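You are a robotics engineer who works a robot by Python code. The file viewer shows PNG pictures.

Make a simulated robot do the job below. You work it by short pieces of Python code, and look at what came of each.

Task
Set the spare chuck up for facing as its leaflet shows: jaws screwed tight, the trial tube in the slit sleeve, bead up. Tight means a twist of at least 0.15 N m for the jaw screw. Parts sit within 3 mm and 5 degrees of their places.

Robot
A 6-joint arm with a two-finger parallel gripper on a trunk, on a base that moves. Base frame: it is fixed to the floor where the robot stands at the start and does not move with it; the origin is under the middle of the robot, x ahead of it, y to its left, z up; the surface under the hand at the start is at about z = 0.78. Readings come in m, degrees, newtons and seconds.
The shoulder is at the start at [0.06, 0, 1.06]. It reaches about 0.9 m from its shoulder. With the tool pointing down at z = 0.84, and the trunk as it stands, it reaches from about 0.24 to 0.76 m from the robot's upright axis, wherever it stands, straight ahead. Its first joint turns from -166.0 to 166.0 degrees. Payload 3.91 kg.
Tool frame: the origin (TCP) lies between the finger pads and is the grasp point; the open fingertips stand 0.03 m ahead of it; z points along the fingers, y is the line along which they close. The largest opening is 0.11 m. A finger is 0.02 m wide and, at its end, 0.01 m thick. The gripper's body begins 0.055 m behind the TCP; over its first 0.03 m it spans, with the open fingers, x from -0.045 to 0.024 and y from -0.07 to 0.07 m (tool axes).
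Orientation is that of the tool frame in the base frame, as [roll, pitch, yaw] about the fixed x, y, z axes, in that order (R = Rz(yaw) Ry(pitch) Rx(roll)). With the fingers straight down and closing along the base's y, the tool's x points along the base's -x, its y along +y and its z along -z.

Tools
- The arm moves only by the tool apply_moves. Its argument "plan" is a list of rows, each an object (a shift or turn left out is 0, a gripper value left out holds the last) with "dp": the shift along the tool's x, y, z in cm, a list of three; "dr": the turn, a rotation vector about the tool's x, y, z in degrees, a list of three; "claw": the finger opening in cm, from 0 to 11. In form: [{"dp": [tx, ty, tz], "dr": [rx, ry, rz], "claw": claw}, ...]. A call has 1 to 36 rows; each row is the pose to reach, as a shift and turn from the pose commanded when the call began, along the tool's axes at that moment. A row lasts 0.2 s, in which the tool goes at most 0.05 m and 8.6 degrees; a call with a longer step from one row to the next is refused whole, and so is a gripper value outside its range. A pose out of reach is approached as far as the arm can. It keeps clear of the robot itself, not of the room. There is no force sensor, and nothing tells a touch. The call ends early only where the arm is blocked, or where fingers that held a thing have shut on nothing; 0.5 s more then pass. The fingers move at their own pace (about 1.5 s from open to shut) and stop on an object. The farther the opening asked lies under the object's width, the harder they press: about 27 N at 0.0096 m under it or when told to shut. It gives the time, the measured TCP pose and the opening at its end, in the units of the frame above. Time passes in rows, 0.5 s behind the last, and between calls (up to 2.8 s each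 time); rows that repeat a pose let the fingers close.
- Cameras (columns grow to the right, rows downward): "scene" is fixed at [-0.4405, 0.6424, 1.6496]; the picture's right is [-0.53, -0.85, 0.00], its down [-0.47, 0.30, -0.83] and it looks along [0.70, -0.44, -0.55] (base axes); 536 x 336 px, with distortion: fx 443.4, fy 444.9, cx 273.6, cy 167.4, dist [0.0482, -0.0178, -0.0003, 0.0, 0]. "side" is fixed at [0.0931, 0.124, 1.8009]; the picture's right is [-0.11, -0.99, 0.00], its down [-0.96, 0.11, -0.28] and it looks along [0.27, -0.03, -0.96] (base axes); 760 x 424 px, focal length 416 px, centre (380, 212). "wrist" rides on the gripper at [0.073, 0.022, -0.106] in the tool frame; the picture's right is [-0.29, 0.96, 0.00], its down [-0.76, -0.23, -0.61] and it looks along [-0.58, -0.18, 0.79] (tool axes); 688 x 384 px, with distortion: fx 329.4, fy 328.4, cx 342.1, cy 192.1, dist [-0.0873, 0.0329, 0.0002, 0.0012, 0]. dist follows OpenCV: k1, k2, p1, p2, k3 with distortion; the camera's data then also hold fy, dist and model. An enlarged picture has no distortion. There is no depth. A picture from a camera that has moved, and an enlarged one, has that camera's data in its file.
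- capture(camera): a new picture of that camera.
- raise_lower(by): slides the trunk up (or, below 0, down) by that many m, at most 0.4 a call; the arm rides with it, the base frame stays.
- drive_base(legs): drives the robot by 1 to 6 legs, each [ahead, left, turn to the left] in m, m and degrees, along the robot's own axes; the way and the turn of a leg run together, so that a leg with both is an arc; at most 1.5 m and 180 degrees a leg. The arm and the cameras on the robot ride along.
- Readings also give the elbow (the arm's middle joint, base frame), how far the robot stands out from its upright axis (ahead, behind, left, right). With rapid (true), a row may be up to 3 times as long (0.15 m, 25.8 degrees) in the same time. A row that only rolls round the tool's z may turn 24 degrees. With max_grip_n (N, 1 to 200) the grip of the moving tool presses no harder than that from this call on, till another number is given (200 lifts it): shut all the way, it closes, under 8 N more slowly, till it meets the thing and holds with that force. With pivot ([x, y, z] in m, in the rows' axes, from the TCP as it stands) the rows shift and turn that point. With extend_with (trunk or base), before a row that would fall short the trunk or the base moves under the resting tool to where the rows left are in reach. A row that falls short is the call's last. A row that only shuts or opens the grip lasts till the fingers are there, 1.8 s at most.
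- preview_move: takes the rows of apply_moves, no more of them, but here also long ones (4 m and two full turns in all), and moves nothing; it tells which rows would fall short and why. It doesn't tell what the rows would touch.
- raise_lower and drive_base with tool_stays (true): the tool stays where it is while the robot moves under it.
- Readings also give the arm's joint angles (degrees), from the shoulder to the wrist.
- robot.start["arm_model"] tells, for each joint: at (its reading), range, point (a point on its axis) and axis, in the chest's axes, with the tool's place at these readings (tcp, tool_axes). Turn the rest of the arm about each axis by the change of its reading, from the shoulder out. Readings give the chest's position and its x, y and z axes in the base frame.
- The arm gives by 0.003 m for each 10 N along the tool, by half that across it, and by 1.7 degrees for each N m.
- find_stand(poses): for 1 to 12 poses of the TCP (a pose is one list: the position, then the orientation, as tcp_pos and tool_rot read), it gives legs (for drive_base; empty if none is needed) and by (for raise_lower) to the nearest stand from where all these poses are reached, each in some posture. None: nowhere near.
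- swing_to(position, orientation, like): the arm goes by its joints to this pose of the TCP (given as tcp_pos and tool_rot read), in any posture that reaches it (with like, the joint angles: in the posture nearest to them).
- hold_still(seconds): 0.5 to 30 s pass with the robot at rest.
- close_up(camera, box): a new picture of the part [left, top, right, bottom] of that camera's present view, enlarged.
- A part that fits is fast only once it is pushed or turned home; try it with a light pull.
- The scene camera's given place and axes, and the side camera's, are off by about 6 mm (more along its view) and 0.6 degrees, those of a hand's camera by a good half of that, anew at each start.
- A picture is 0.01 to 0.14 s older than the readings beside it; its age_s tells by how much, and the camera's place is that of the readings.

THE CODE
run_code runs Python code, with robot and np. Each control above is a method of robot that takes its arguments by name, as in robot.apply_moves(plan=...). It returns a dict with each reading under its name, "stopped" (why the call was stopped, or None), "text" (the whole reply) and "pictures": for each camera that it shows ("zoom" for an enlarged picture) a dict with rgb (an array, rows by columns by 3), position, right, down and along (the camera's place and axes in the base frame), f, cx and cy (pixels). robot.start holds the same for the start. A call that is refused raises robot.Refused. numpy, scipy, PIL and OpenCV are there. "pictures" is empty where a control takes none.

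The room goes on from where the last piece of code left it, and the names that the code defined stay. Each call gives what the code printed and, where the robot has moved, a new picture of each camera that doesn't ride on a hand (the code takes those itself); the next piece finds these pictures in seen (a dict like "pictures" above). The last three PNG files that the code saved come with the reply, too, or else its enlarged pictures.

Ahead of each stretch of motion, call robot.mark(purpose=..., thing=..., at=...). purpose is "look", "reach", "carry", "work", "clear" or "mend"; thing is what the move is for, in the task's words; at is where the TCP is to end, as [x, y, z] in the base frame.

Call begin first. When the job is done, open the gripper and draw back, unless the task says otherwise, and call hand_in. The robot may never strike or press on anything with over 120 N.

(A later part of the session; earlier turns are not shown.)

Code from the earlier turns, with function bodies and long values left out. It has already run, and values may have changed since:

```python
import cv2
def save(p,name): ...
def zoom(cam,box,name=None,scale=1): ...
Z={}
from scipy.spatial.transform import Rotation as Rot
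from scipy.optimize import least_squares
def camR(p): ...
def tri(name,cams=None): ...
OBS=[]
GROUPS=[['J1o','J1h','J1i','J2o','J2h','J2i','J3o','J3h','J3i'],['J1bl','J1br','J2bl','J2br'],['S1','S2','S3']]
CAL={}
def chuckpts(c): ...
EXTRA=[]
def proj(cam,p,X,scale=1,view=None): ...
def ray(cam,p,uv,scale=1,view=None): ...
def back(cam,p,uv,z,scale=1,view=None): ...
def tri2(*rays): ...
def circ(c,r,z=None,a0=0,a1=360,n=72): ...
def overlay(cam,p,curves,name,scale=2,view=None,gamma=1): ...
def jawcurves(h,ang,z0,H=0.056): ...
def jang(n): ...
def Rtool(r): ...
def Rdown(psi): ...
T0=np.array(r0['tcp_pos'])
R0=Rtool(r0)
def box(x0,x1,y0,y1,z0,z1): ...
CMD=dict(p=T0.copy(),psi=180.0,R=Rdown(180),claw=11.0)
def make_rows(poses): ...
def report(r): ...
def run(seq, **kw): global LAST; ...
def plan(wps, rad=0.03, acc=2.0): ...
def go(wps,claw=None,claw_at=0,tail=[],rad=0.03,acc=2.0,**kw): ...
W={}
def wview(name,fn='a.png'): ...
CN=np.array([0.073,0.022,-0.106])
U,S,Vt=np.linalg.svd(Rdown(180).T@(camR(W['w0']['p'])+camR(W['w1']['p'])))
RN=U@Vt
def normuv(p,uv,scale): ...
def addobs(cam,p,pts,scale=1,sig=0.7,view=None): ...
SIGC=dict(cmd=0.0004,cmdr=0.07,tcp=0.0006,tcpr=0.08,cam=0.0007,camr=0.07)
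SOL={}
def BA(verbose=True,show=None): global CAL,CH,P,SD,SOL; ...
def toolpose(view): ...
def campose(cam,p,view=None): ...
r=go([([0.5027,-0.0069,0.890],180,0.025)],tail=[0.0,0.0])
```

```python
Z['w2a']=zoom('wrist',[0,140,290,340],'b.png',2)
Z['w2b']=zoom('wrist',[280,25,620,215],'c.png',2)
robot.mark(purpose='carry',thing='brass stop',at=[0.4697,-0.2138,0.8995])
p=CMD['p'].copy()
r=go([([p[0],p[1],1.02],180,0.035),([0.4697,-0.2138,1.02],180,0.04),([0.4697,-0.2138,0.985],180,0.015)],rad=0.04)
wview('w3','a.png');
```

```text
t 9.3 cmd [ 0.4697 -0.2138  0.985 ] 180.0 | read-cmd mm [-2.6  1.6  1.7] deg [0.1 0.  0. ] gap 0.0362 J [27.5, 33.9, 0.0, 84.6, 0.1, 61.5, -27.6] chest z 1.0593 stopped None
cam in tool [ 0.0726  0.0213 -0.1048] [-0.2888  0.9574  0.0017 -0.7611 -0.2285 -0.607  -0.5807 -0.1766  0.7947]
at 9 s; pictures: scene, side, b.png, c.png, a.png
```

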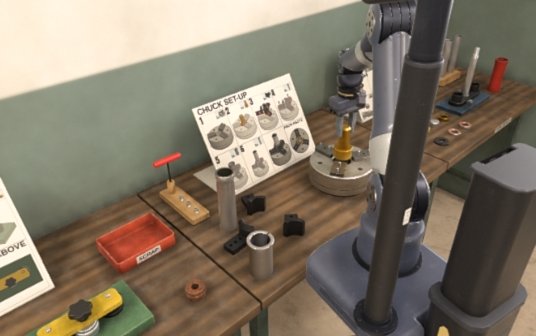

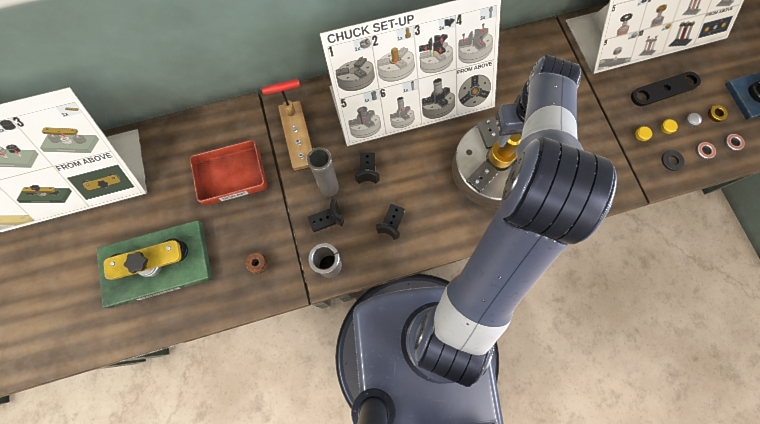

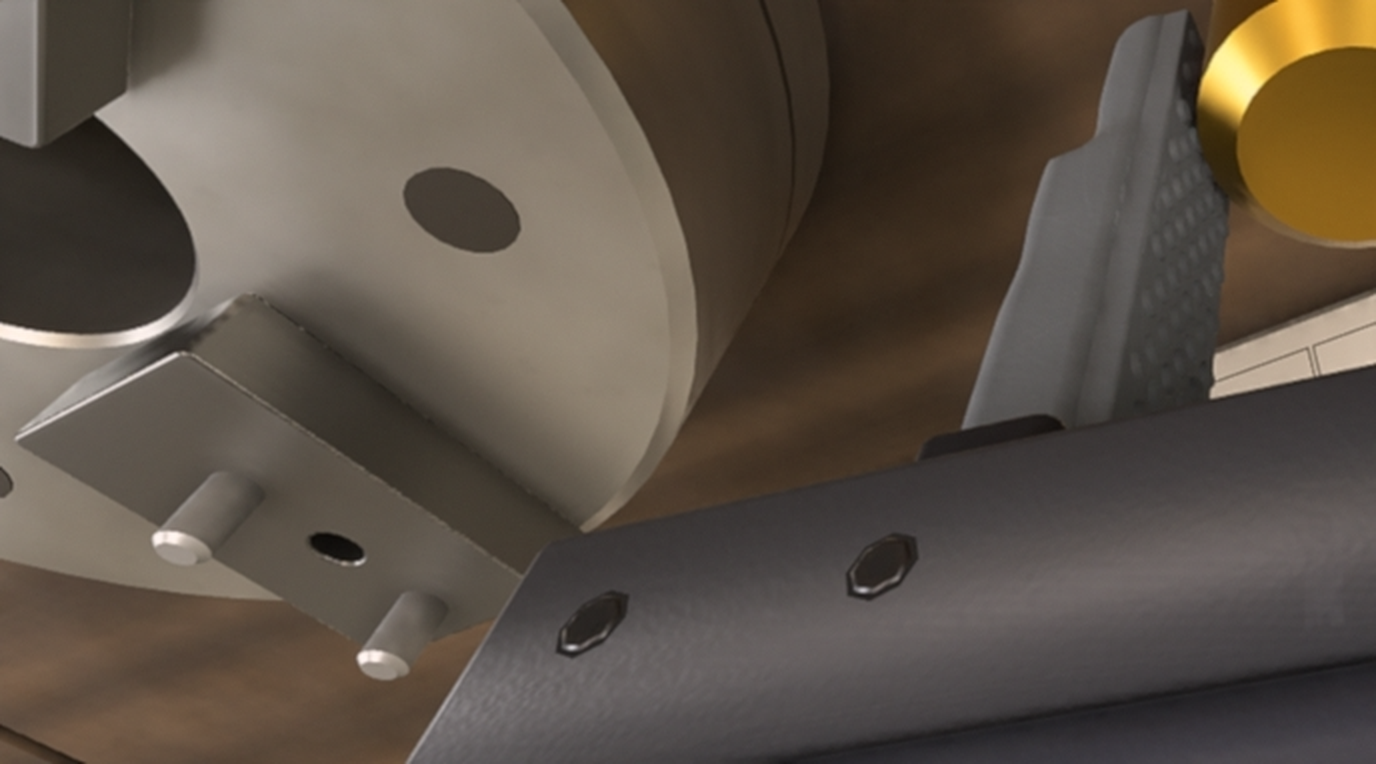

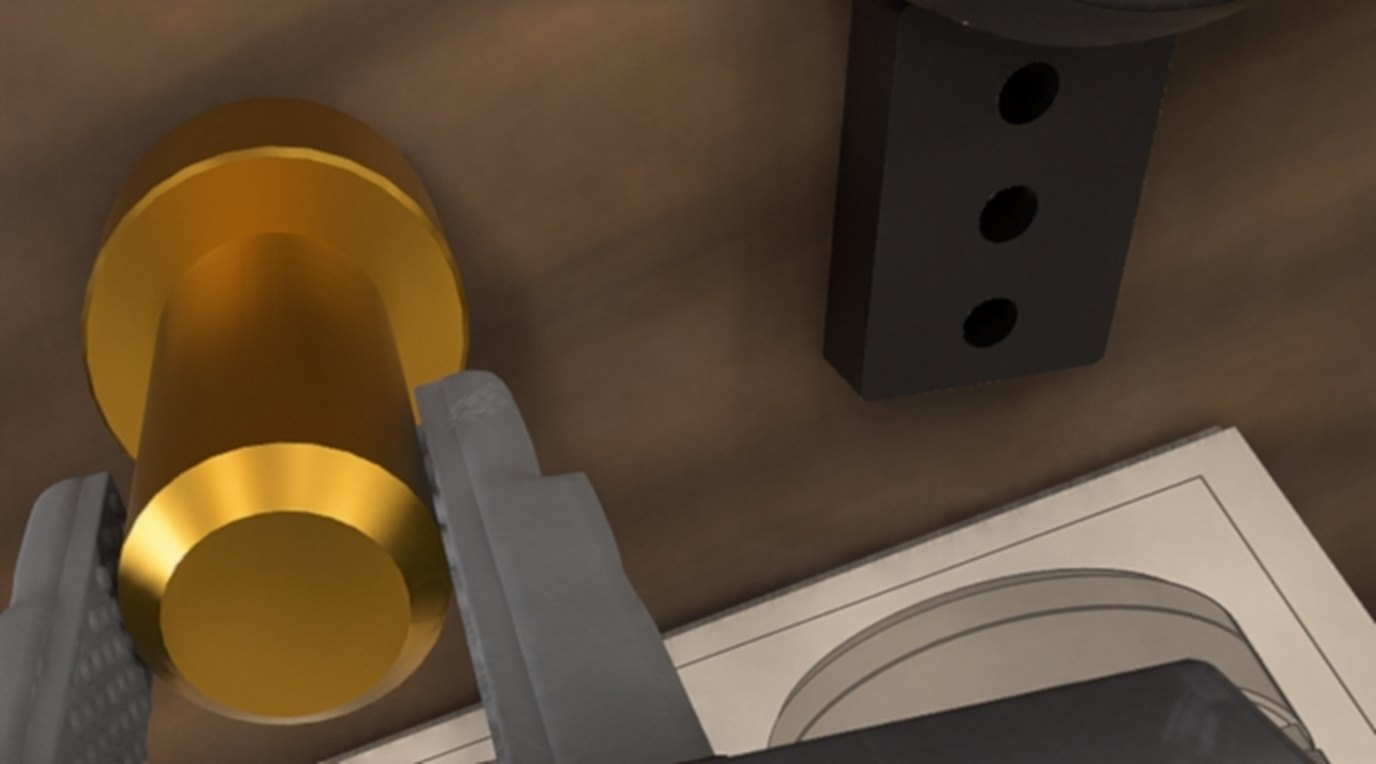

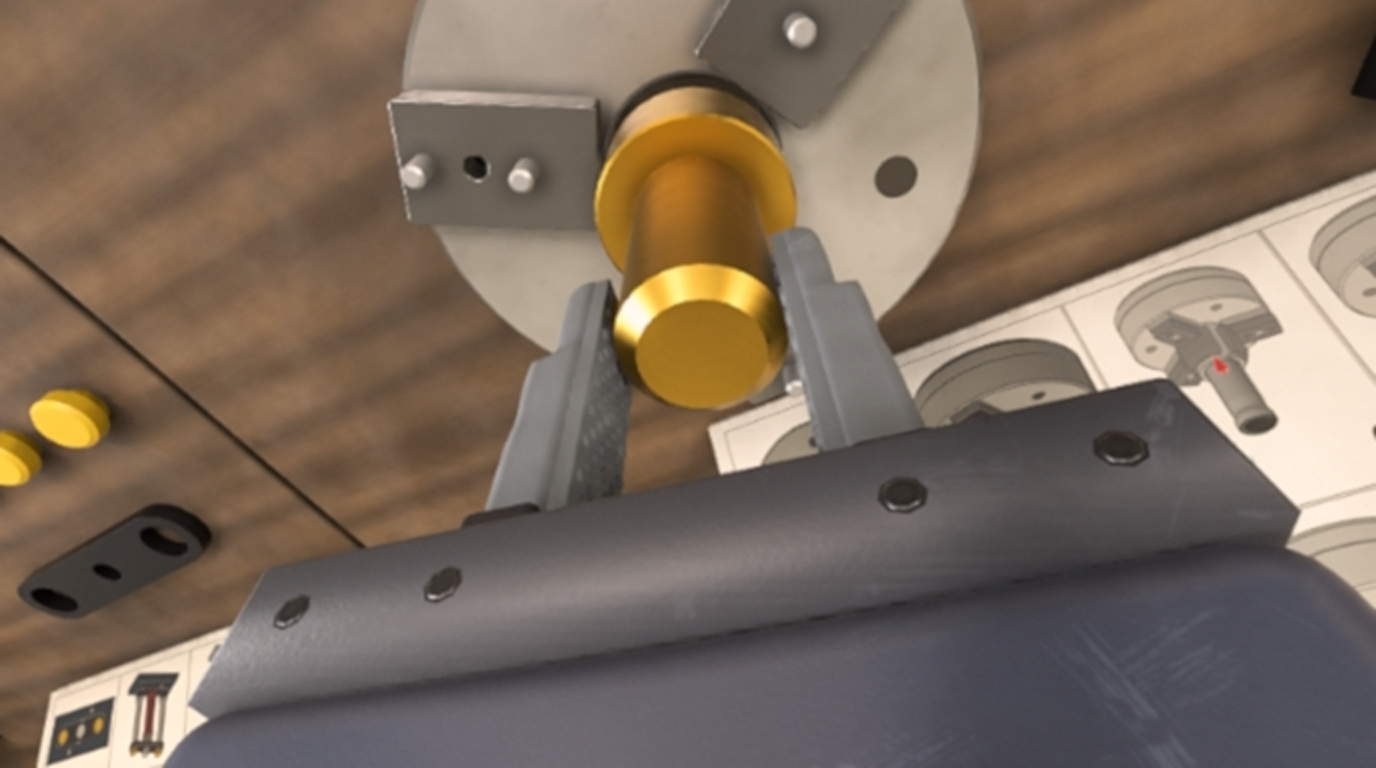

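```python
Z['w3a']=zoom('wrist',[180,0,500,210],'a.png',2)
Z['w3s']=zoom('side',[440,105,567,176],'b.png',2)
Z['w3c']=zoom('scene',[305,90,385,175],'c.png',2.5)
```

```text
at 9 s; pictures: a.png, b.png, c.png
```

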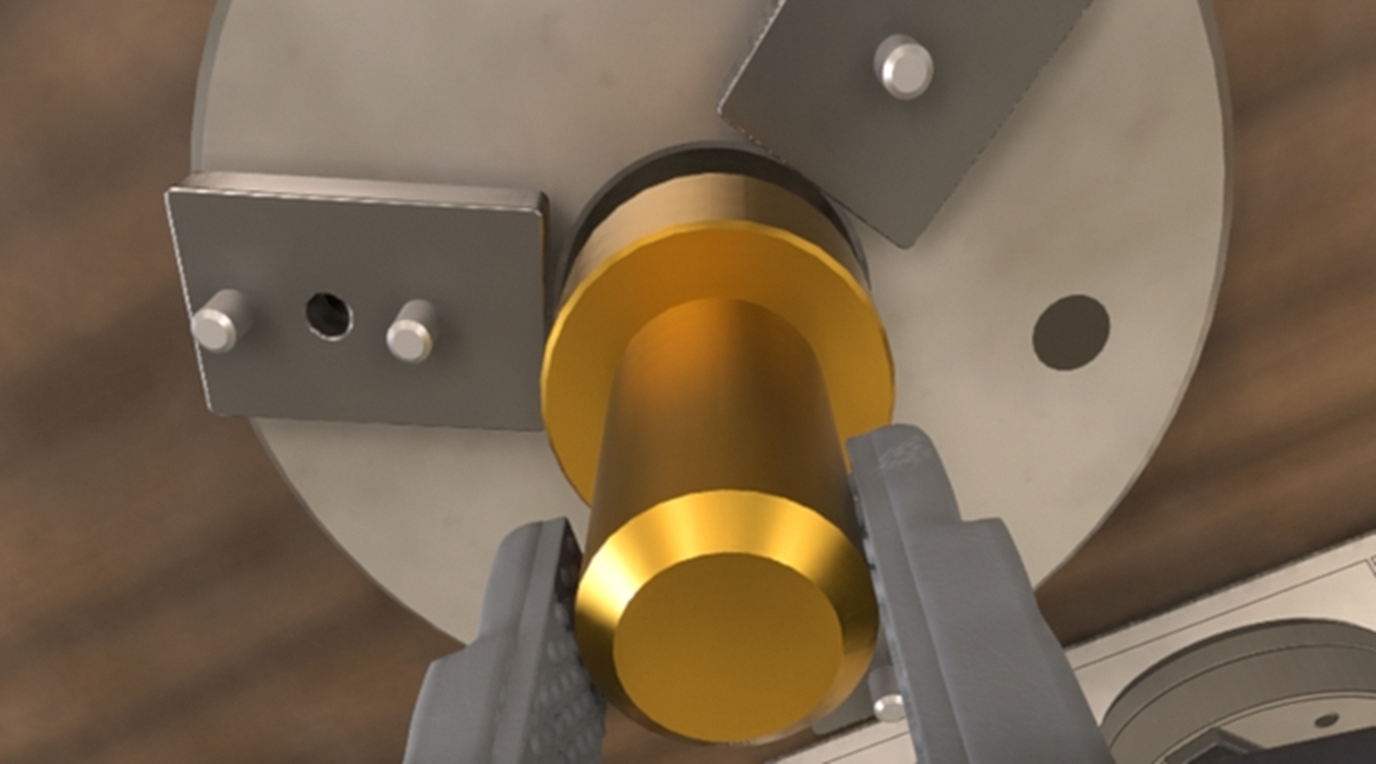

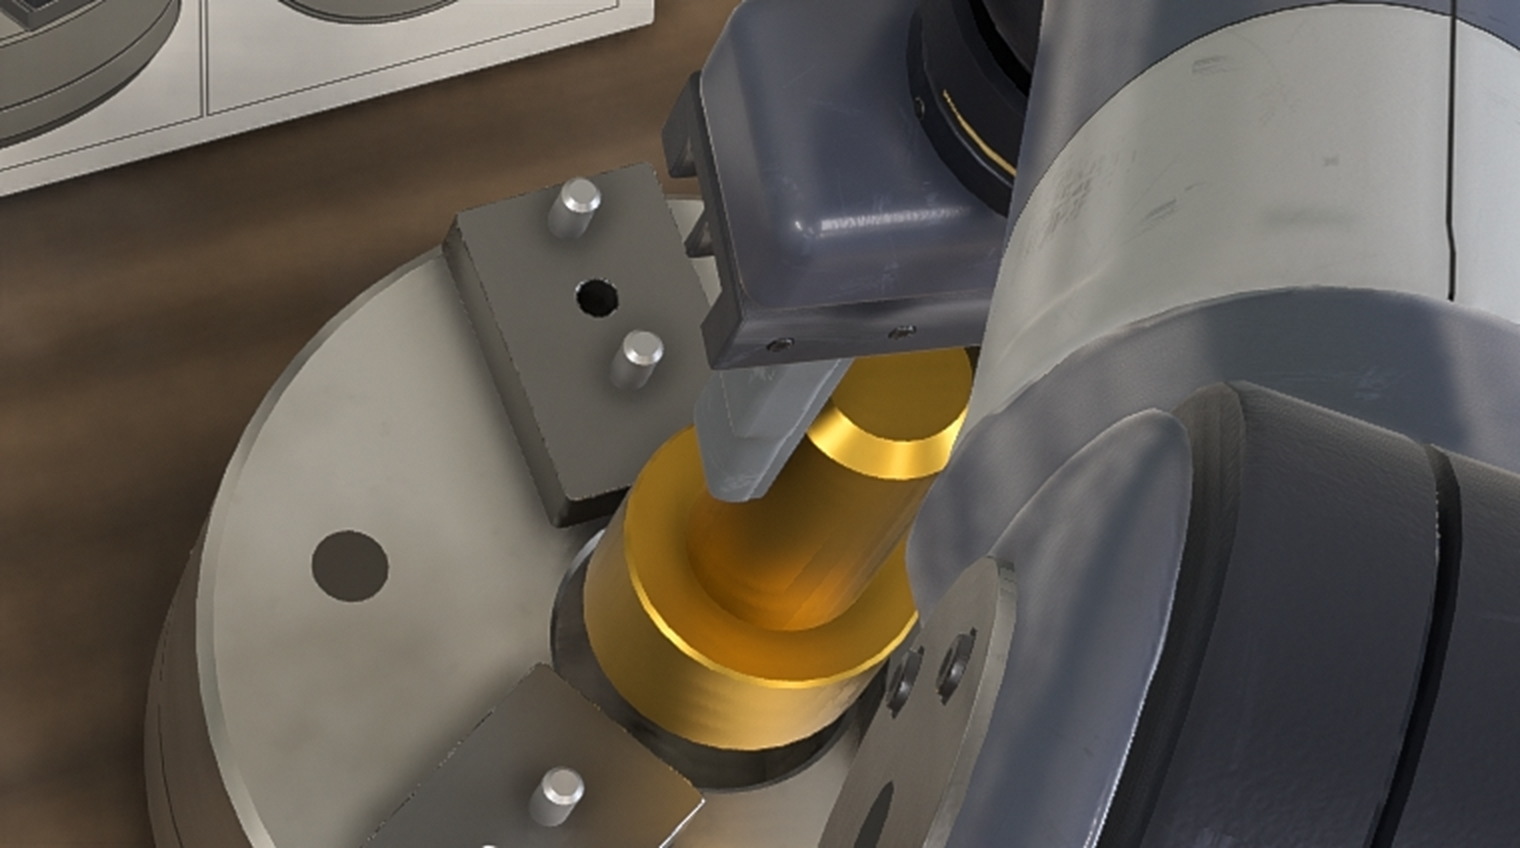

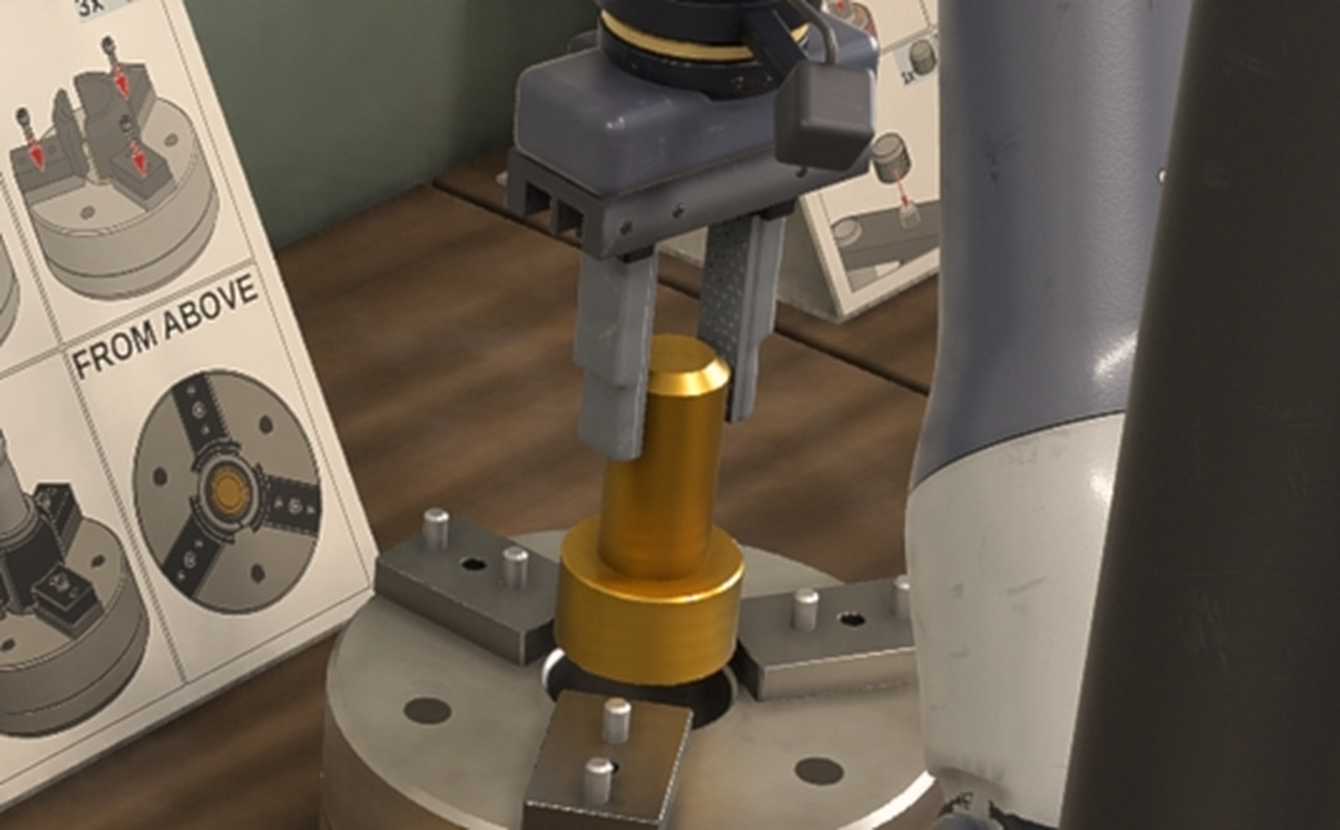

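```python
SIGC.update(tcp=0.0011,cam=0.0009,tcpr=0.12,camr=0.1,cmd=0.0003,cmdr=0.05)
addobs('wrist',Z['w2a'],dict(AB=(462,210),Ai=(177,550),Ah=(337,549),Ao=(380,668)),2,view='w2')
addobs('wrist',Z['w2b'],dict(J1i=(1029,93),J1h=(1008,213),J1o=(990,322),LL=(1236,428),LF=(1200,476)),2,view='w2')
addobs('wrist',Z['w2b'],{'F-+':(108,472),'F++':(415,388)},2,sig=1.5,view='w2')
addobs('wrist',Z['w3a'],dict(Bi=(908,73),Co=(211,331),Ch=(329,316),Ci=(408,342),AB=(1071,332),Ao=(889,710),t_stop=(728,644)),2,view='w3')
addobs('side',Z['w3s'],dict(T4=(781,344),T3=(902,332),Ao=(581,192),Ah=(597,298),Ai=(644,345),AB=(350,566),Bi=(563,783)),2,view='w3')
addobs('scene',Z['w3c'],dict(T4=(626,228),T3=(678,210),t_stop=(680,353)),2.5,view='w3')
BA(show=['s','w','o','c','f','v','pt_','pJ1'])
t,R=toolpose('w3'); s=t+R@P['t_stop']; print(s,s[:2]-CH[:2])
cur=[circ(s,0.0128),circ(s,0.018,s[2]-0.005),circ(s,0.0298,s[2]-0.075),circ(s,0.0298,s[2]-0.107),circ(CH,0.0305,0.855)]
overlay('wrist',Z['w3a'],cur,'a.png',2,'w3');overlay('side',Z['w3s'],cur,'b.png',2)
```

```text
side [ 2.31  0.87 -1.92] [ 0.23 -0.09 -0.2 ] sd [1.62 1.59 1.54]
scene [-2.09  4.96 -2.46] [0.13 0.58 0.71] sd [2.21 1.98 1.91]
wrist [-4.34  0.95 -1.53] [ 0.48  0.38 -0.2 ] sd [0.23 0.38 1.  ]
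off [-0.38  0.79  0.36] [-0.    0.03  0.01] sd [0.42 0.41 0.4 ]
chuck [ 0.4695 -0.2131  0.18    0.0569  0.075   0.0929  0.8834  0.8709  0.075   0.8572] sd [0.7 0.4 1.5 0.1 0.1 0.1 1.  1.  0.1 1. ]
fing [0.0097 0.03   0.0007] sd [0.2 0.4 0.3]
scr [ 0.0235  0.0457  0.0251 -0.0637] sd [0.5 0.2 0.2 0.9]
vw0 [-0.15  0.31  0.18] [-0.03 -0.03 -0.  ] sd [0.43 0.43 0.43]
vw1 [-0.04  0.84  0.31] [-0.01  0.03  0.03] sd [0.42 0.41 0.4 ]
vw2 [-0.42  0.87  0.3 ] [-0.01  0.09 -0.  ] sd [0.42 0.42 0.41]
vw3 [-1.36  1.14  0.72] [0.06 0.04 0.02] sd [0.45 0.41 0.43]
pJ1bl [0.4694 0.1363 0.7792] sd [0.8 0.6 1.2]
pJ1br [0.4649 0.0933 0.7792] sd [0.8 0.6 1.2]
pJ1h [0.5198 0.1097 0.797 ] sd [0.7 0.5 1.2]
pJ1i [0.502  0.1116 0.797 ] sd [0.7 0.6 1.2]
pJ1o [0.5378 0.108  0.797 ] sd [0.7 0.5 1.2]
pt_stop [0.0029 0.0007 0.0008] sd [0.9 0.3 1.4]
rms 0.49733569409457146 [('w3', 'Ao', array([2., 0.]))]
[ 0.4655 -0.212   0.9849] [-0.004   0.0011]
at 9 s; pictures: a.png, b.png
```

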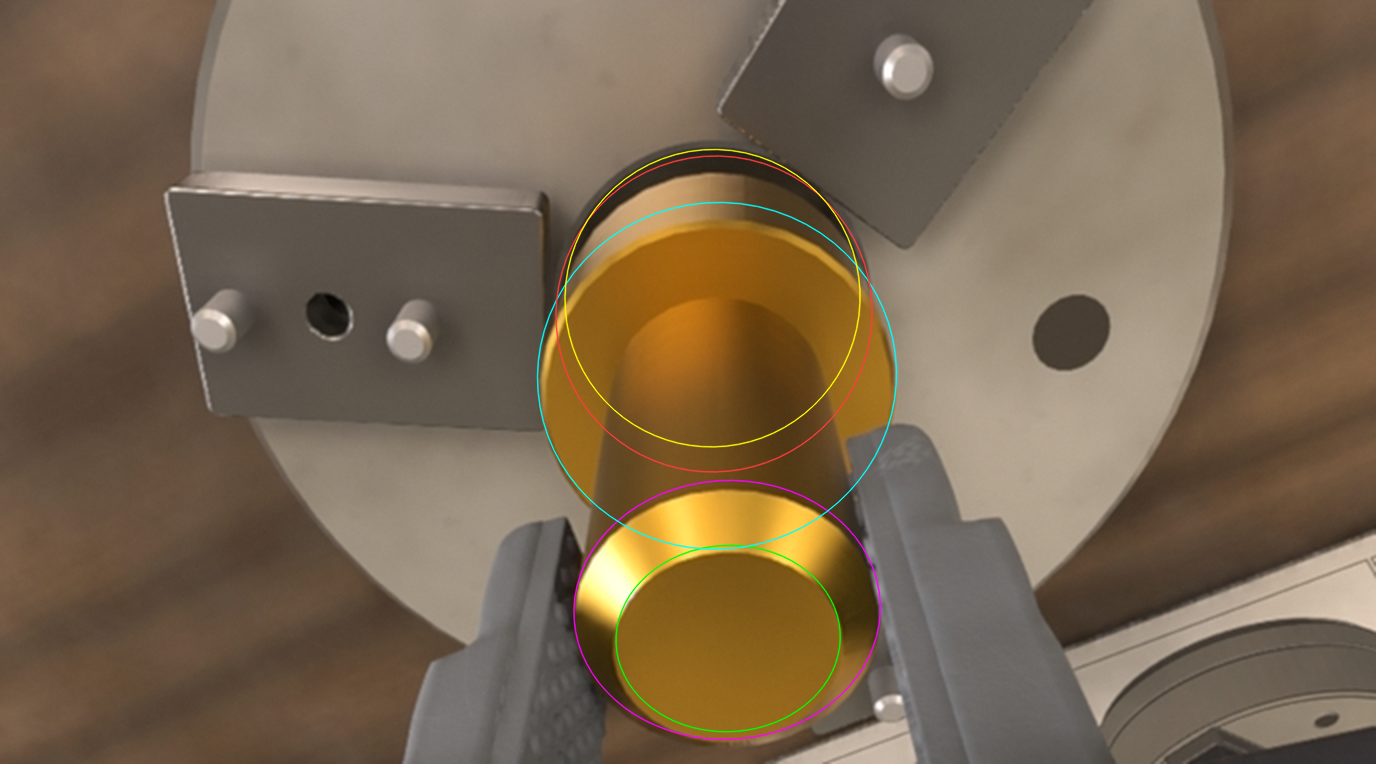

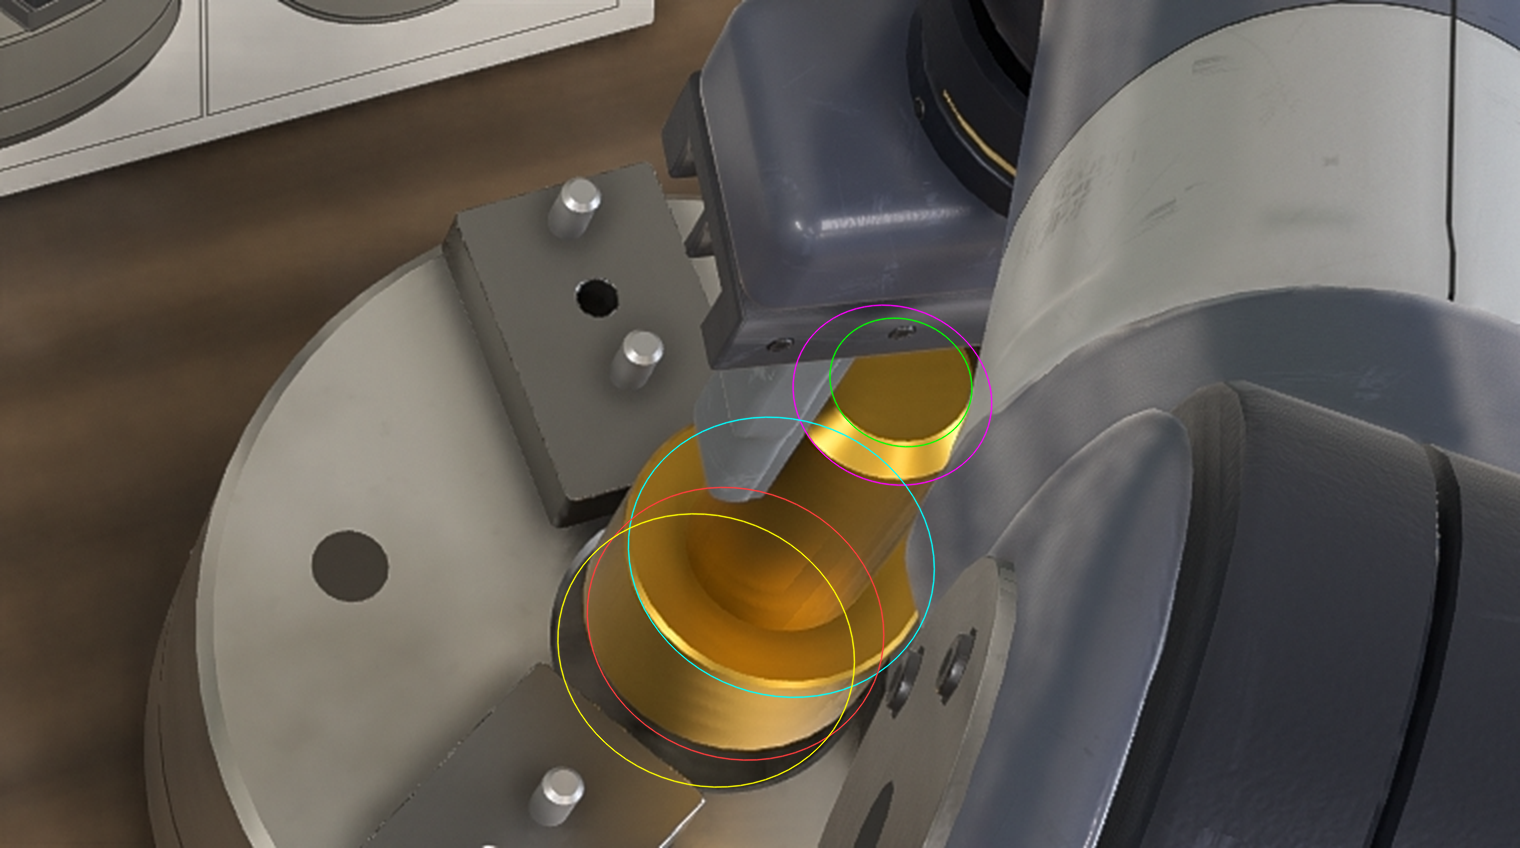

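```python
from scipy.ndimage import map_coordinates,gaussian_filter
def edges(p,uv,nrm,k,sm=0.8):
    if '_sm' not in p: p['_sm']=gaussian_filter(np.sqrt(p['rgb'].astype(float)+4),(sm,sm,0))
    ts=np.arange(-k,k+0.01,0.25); pts=uv[:,None,:]+ts[None,:,None]*nrm[:,None,:]
    v=np.stack([map_coordinates(p['_sm'][...,c],[pts[...,1],pts[...,0]],order=3 if False else 1,mode='nearest') for c in range(3)],-1)
    g=np.linalg.norm(gaussian_filter(v,(0,2,0),order=(0,1,0),mode='nearest'),axis=-1)*np.exp(-0.5*(ts/(k*0.9))**2)
    i=g.argmax(1);h,w=p['rgb'].shape[:2]
    ok=(i>0)&(i<len(ts)-1)&(uv[:,0]>2)&(uv[:,0]<w-3)&(uv[:,1]>2)&(uv[:,1]<h-3)&(g.max(1)>0.02)
    return uv+ts[i][:,None]*nrm,ok
def fitedges(model,x0,views,prior,ks=(8,5,3,2),verbose=True):
    # model(x)-> list over views of list of curves ; views: (cam,p,view)
    x=np.array(x0,float);x0=x.copy()
    for k in ks:
        T=[]
        for (cam,p,v),curves in zip(views,model(x)):
            for c in curves:
                uv=proj(cam,p,c,1,v);tg=np.gradient(uv,axis=0);n=np.c_[-tg[:,1],tg[:,0]];n/=np.linalg.norm(n,axis=1)[:,None]
                e,ok=edges(p,uv,n,k);T.append((e,n,ok))
        def res(x):
            r=[];j=0
            for (cam,p,v),curves in zip(views,model(x)):
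                for c in curves:
                    e,n,ok=T[j];j+=1;r.append((((proj(cam,p,c,1,v)-e)*n).sum(1))[ok])
            return np.concatenate(r+[(x-x0)/np.array(prior)*0.5])
        s=least_squares(res,x,loss='cauchy',f_scale=max(0.5,k/4),x_scale=np.array(prior));x=s.x
    if verbose: print('fit',x,'median px',np.median(np.abs(s.fun)))
    return x
def facing(cam,p,v,c):
    pos,_=campose(cam,p,v); return np.degrees(np.arctan2(pos[1]-c[1],pos[0]-c[0]))
V3=[('wrist',Z['w3a'],'w3'),('side',Z['w3s'],None),('scene',Z['w3c'],None)]
def mstop(x):
    out=[]
    for cam,p,v in V3:
        a=facing(cam,p,v,x);b=x[:2]+x[6:8]
        out.append([circ(x,x[3],x[2],a-(170 if cam=='wrist' else 60),a+(170 if cam=='wrist' else 60),40),circ(x,x[4],x[2]-0.005,a-55,a+55,30),circ(b,x[5],x[2]-0.1075,a-55,a+55,40)])
    return out
x=fitedges(mstop,[0.468,-0.2125,0.9845,0.0127,0.018,0.029,0,0],V3,[0.005]*3+[0.001]*3+[0.002]*2)
print('bottom offset',x[:2]+x[6:8]-CH[:2],'top',x[:2]-CH[:2])
cur=mstop(x)
overlay('wrist',Z['w3a'],cur[0],'a.png',2,'w3');overlay('side',Z['w3s'],cur[1],'b.png',2);overlay('scene',Z['w3c'],cur[2],'c.png',2.5)
```

```text
fit [ 0.4681 -0.2126  0.9828  0.0134  0.0185  0.03    0.0009 -0.0001] median px 0.026282850735960712
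bottom offset [-0.0005  0.0004] top [-0.0014  0.0004]
at 9 s; pictures: a.png, b.png, c.png
```

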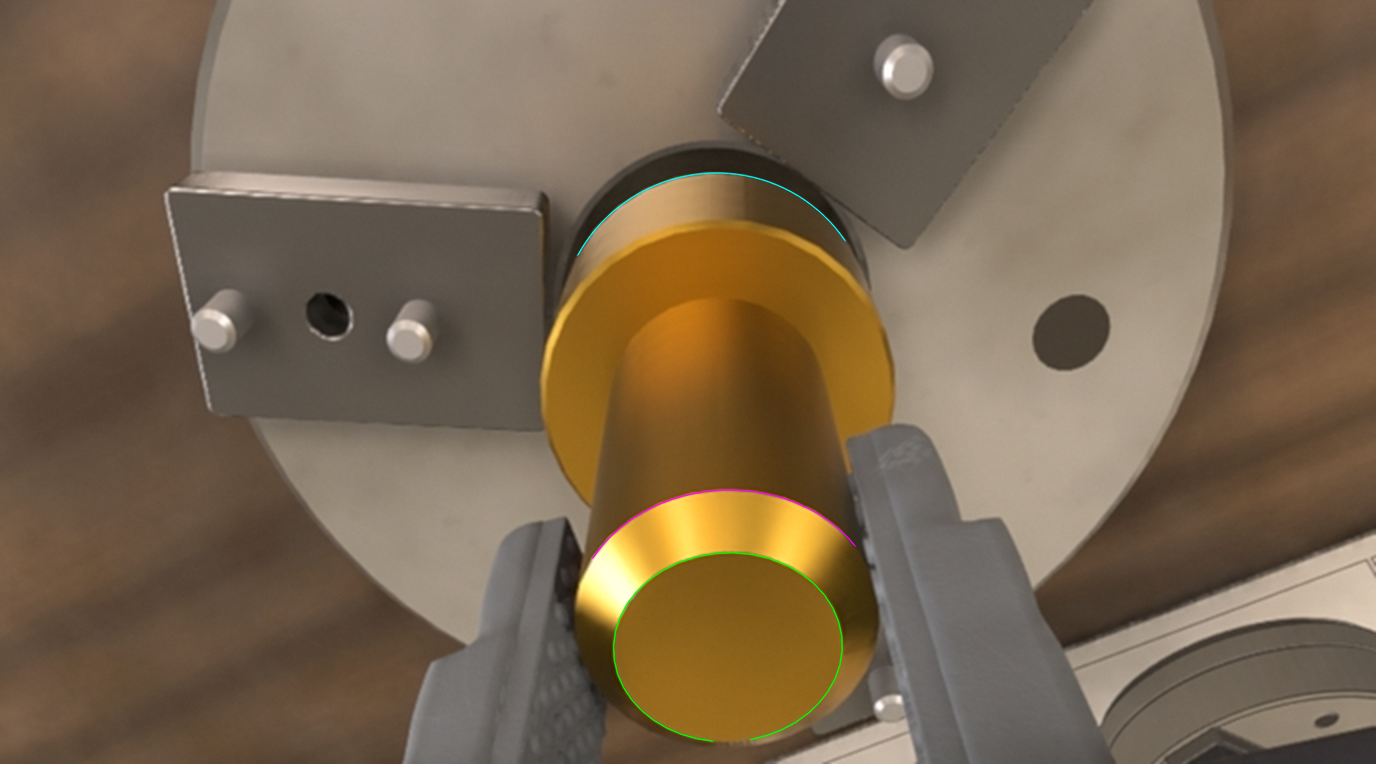

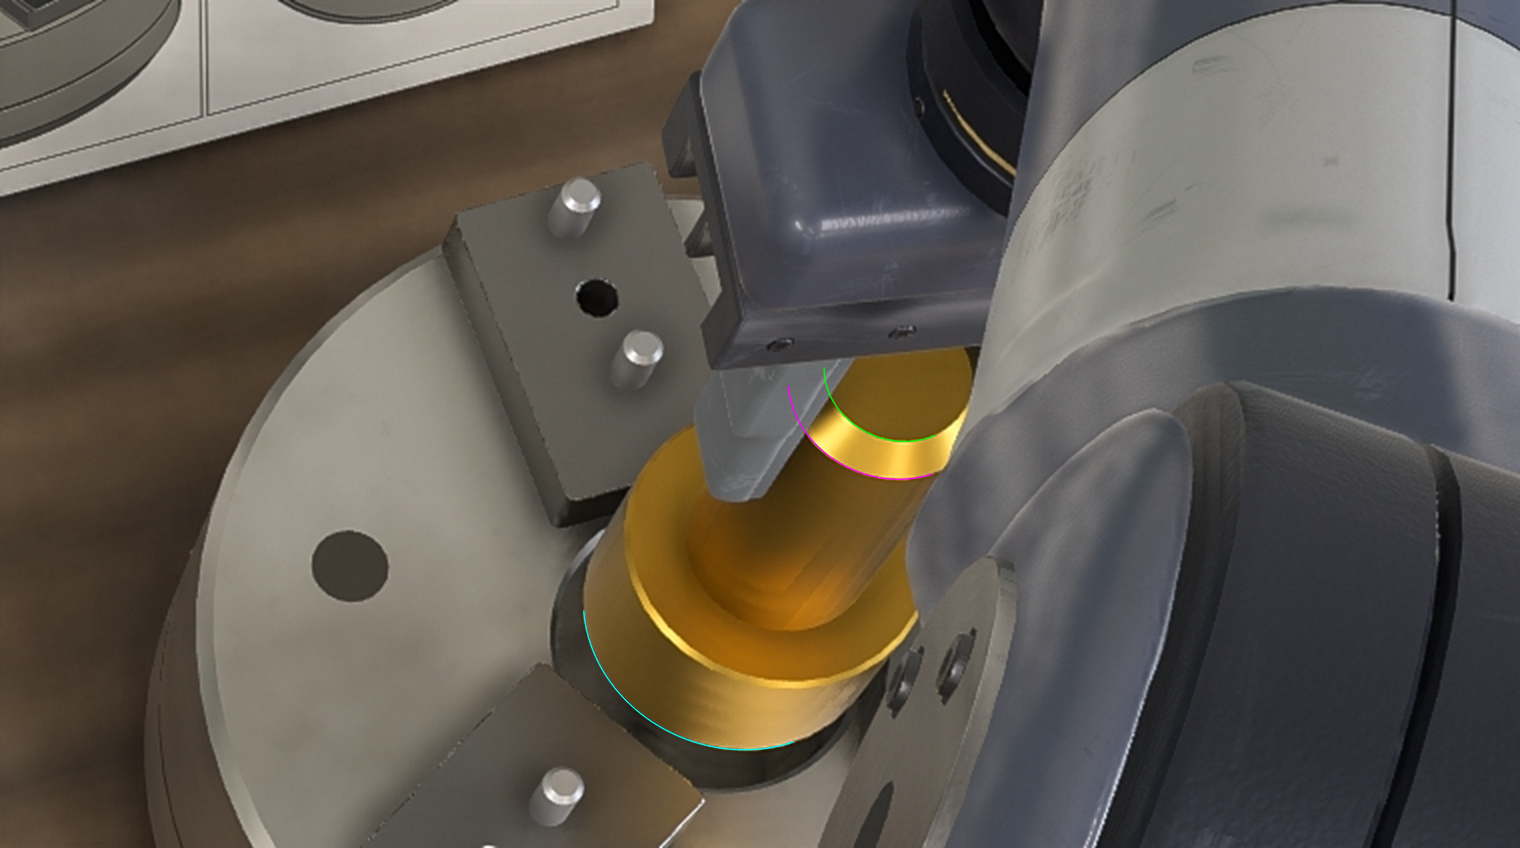

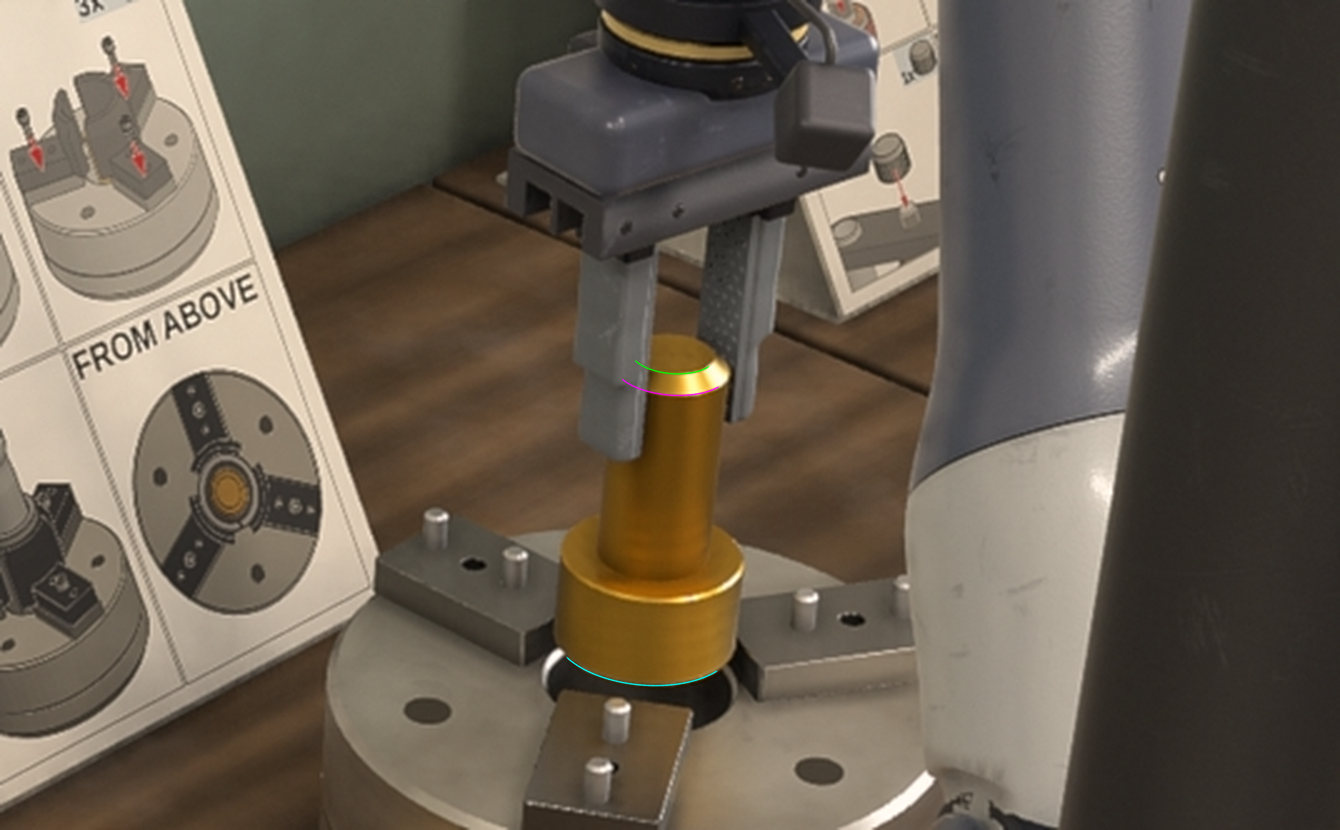

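```python
OBS=[o for o in OBS if o['name']!='t_stop']
r=go([([0.4704,-0.2142,0.972],180,0.008),([0.4704,-0.2142,0.955],180,0.008),([0.4705,-0.2142,0.905],180,0.016),([0.4705,-0.2142,0.897],180,0.005)],rad=0.004,acc=1.5)
wview('w4','a.png')
Z['w4a']=zoom('wrist',[60,0,620,300],'b.png',2)
Z['w4c']=zoom('scene',[305,110,385,185],'c.png',2.5)
```

```text
t 11.4 cmd [ 0.4705 -0.2142  0.897 ] 180.0 | read-cmd mm [-0.2 -0.1  4.1] deg [ 0.2  0.2 -0. ] gap 0.0362 J [27.6, 43.0, 0.0, 87.3, 0.1, 50.0, -27.7] chest z 1.0594 stopped None
cam in tool [ 0.0729  0.0222 -0.1053] [-0.2911  0.9567  0.0009 -0.7607 -0.2309 -0.6067 -0.5802 -0.1773  0.7949]
at 11 s; pictures: scene, side, a.png, b.png, c.png
```

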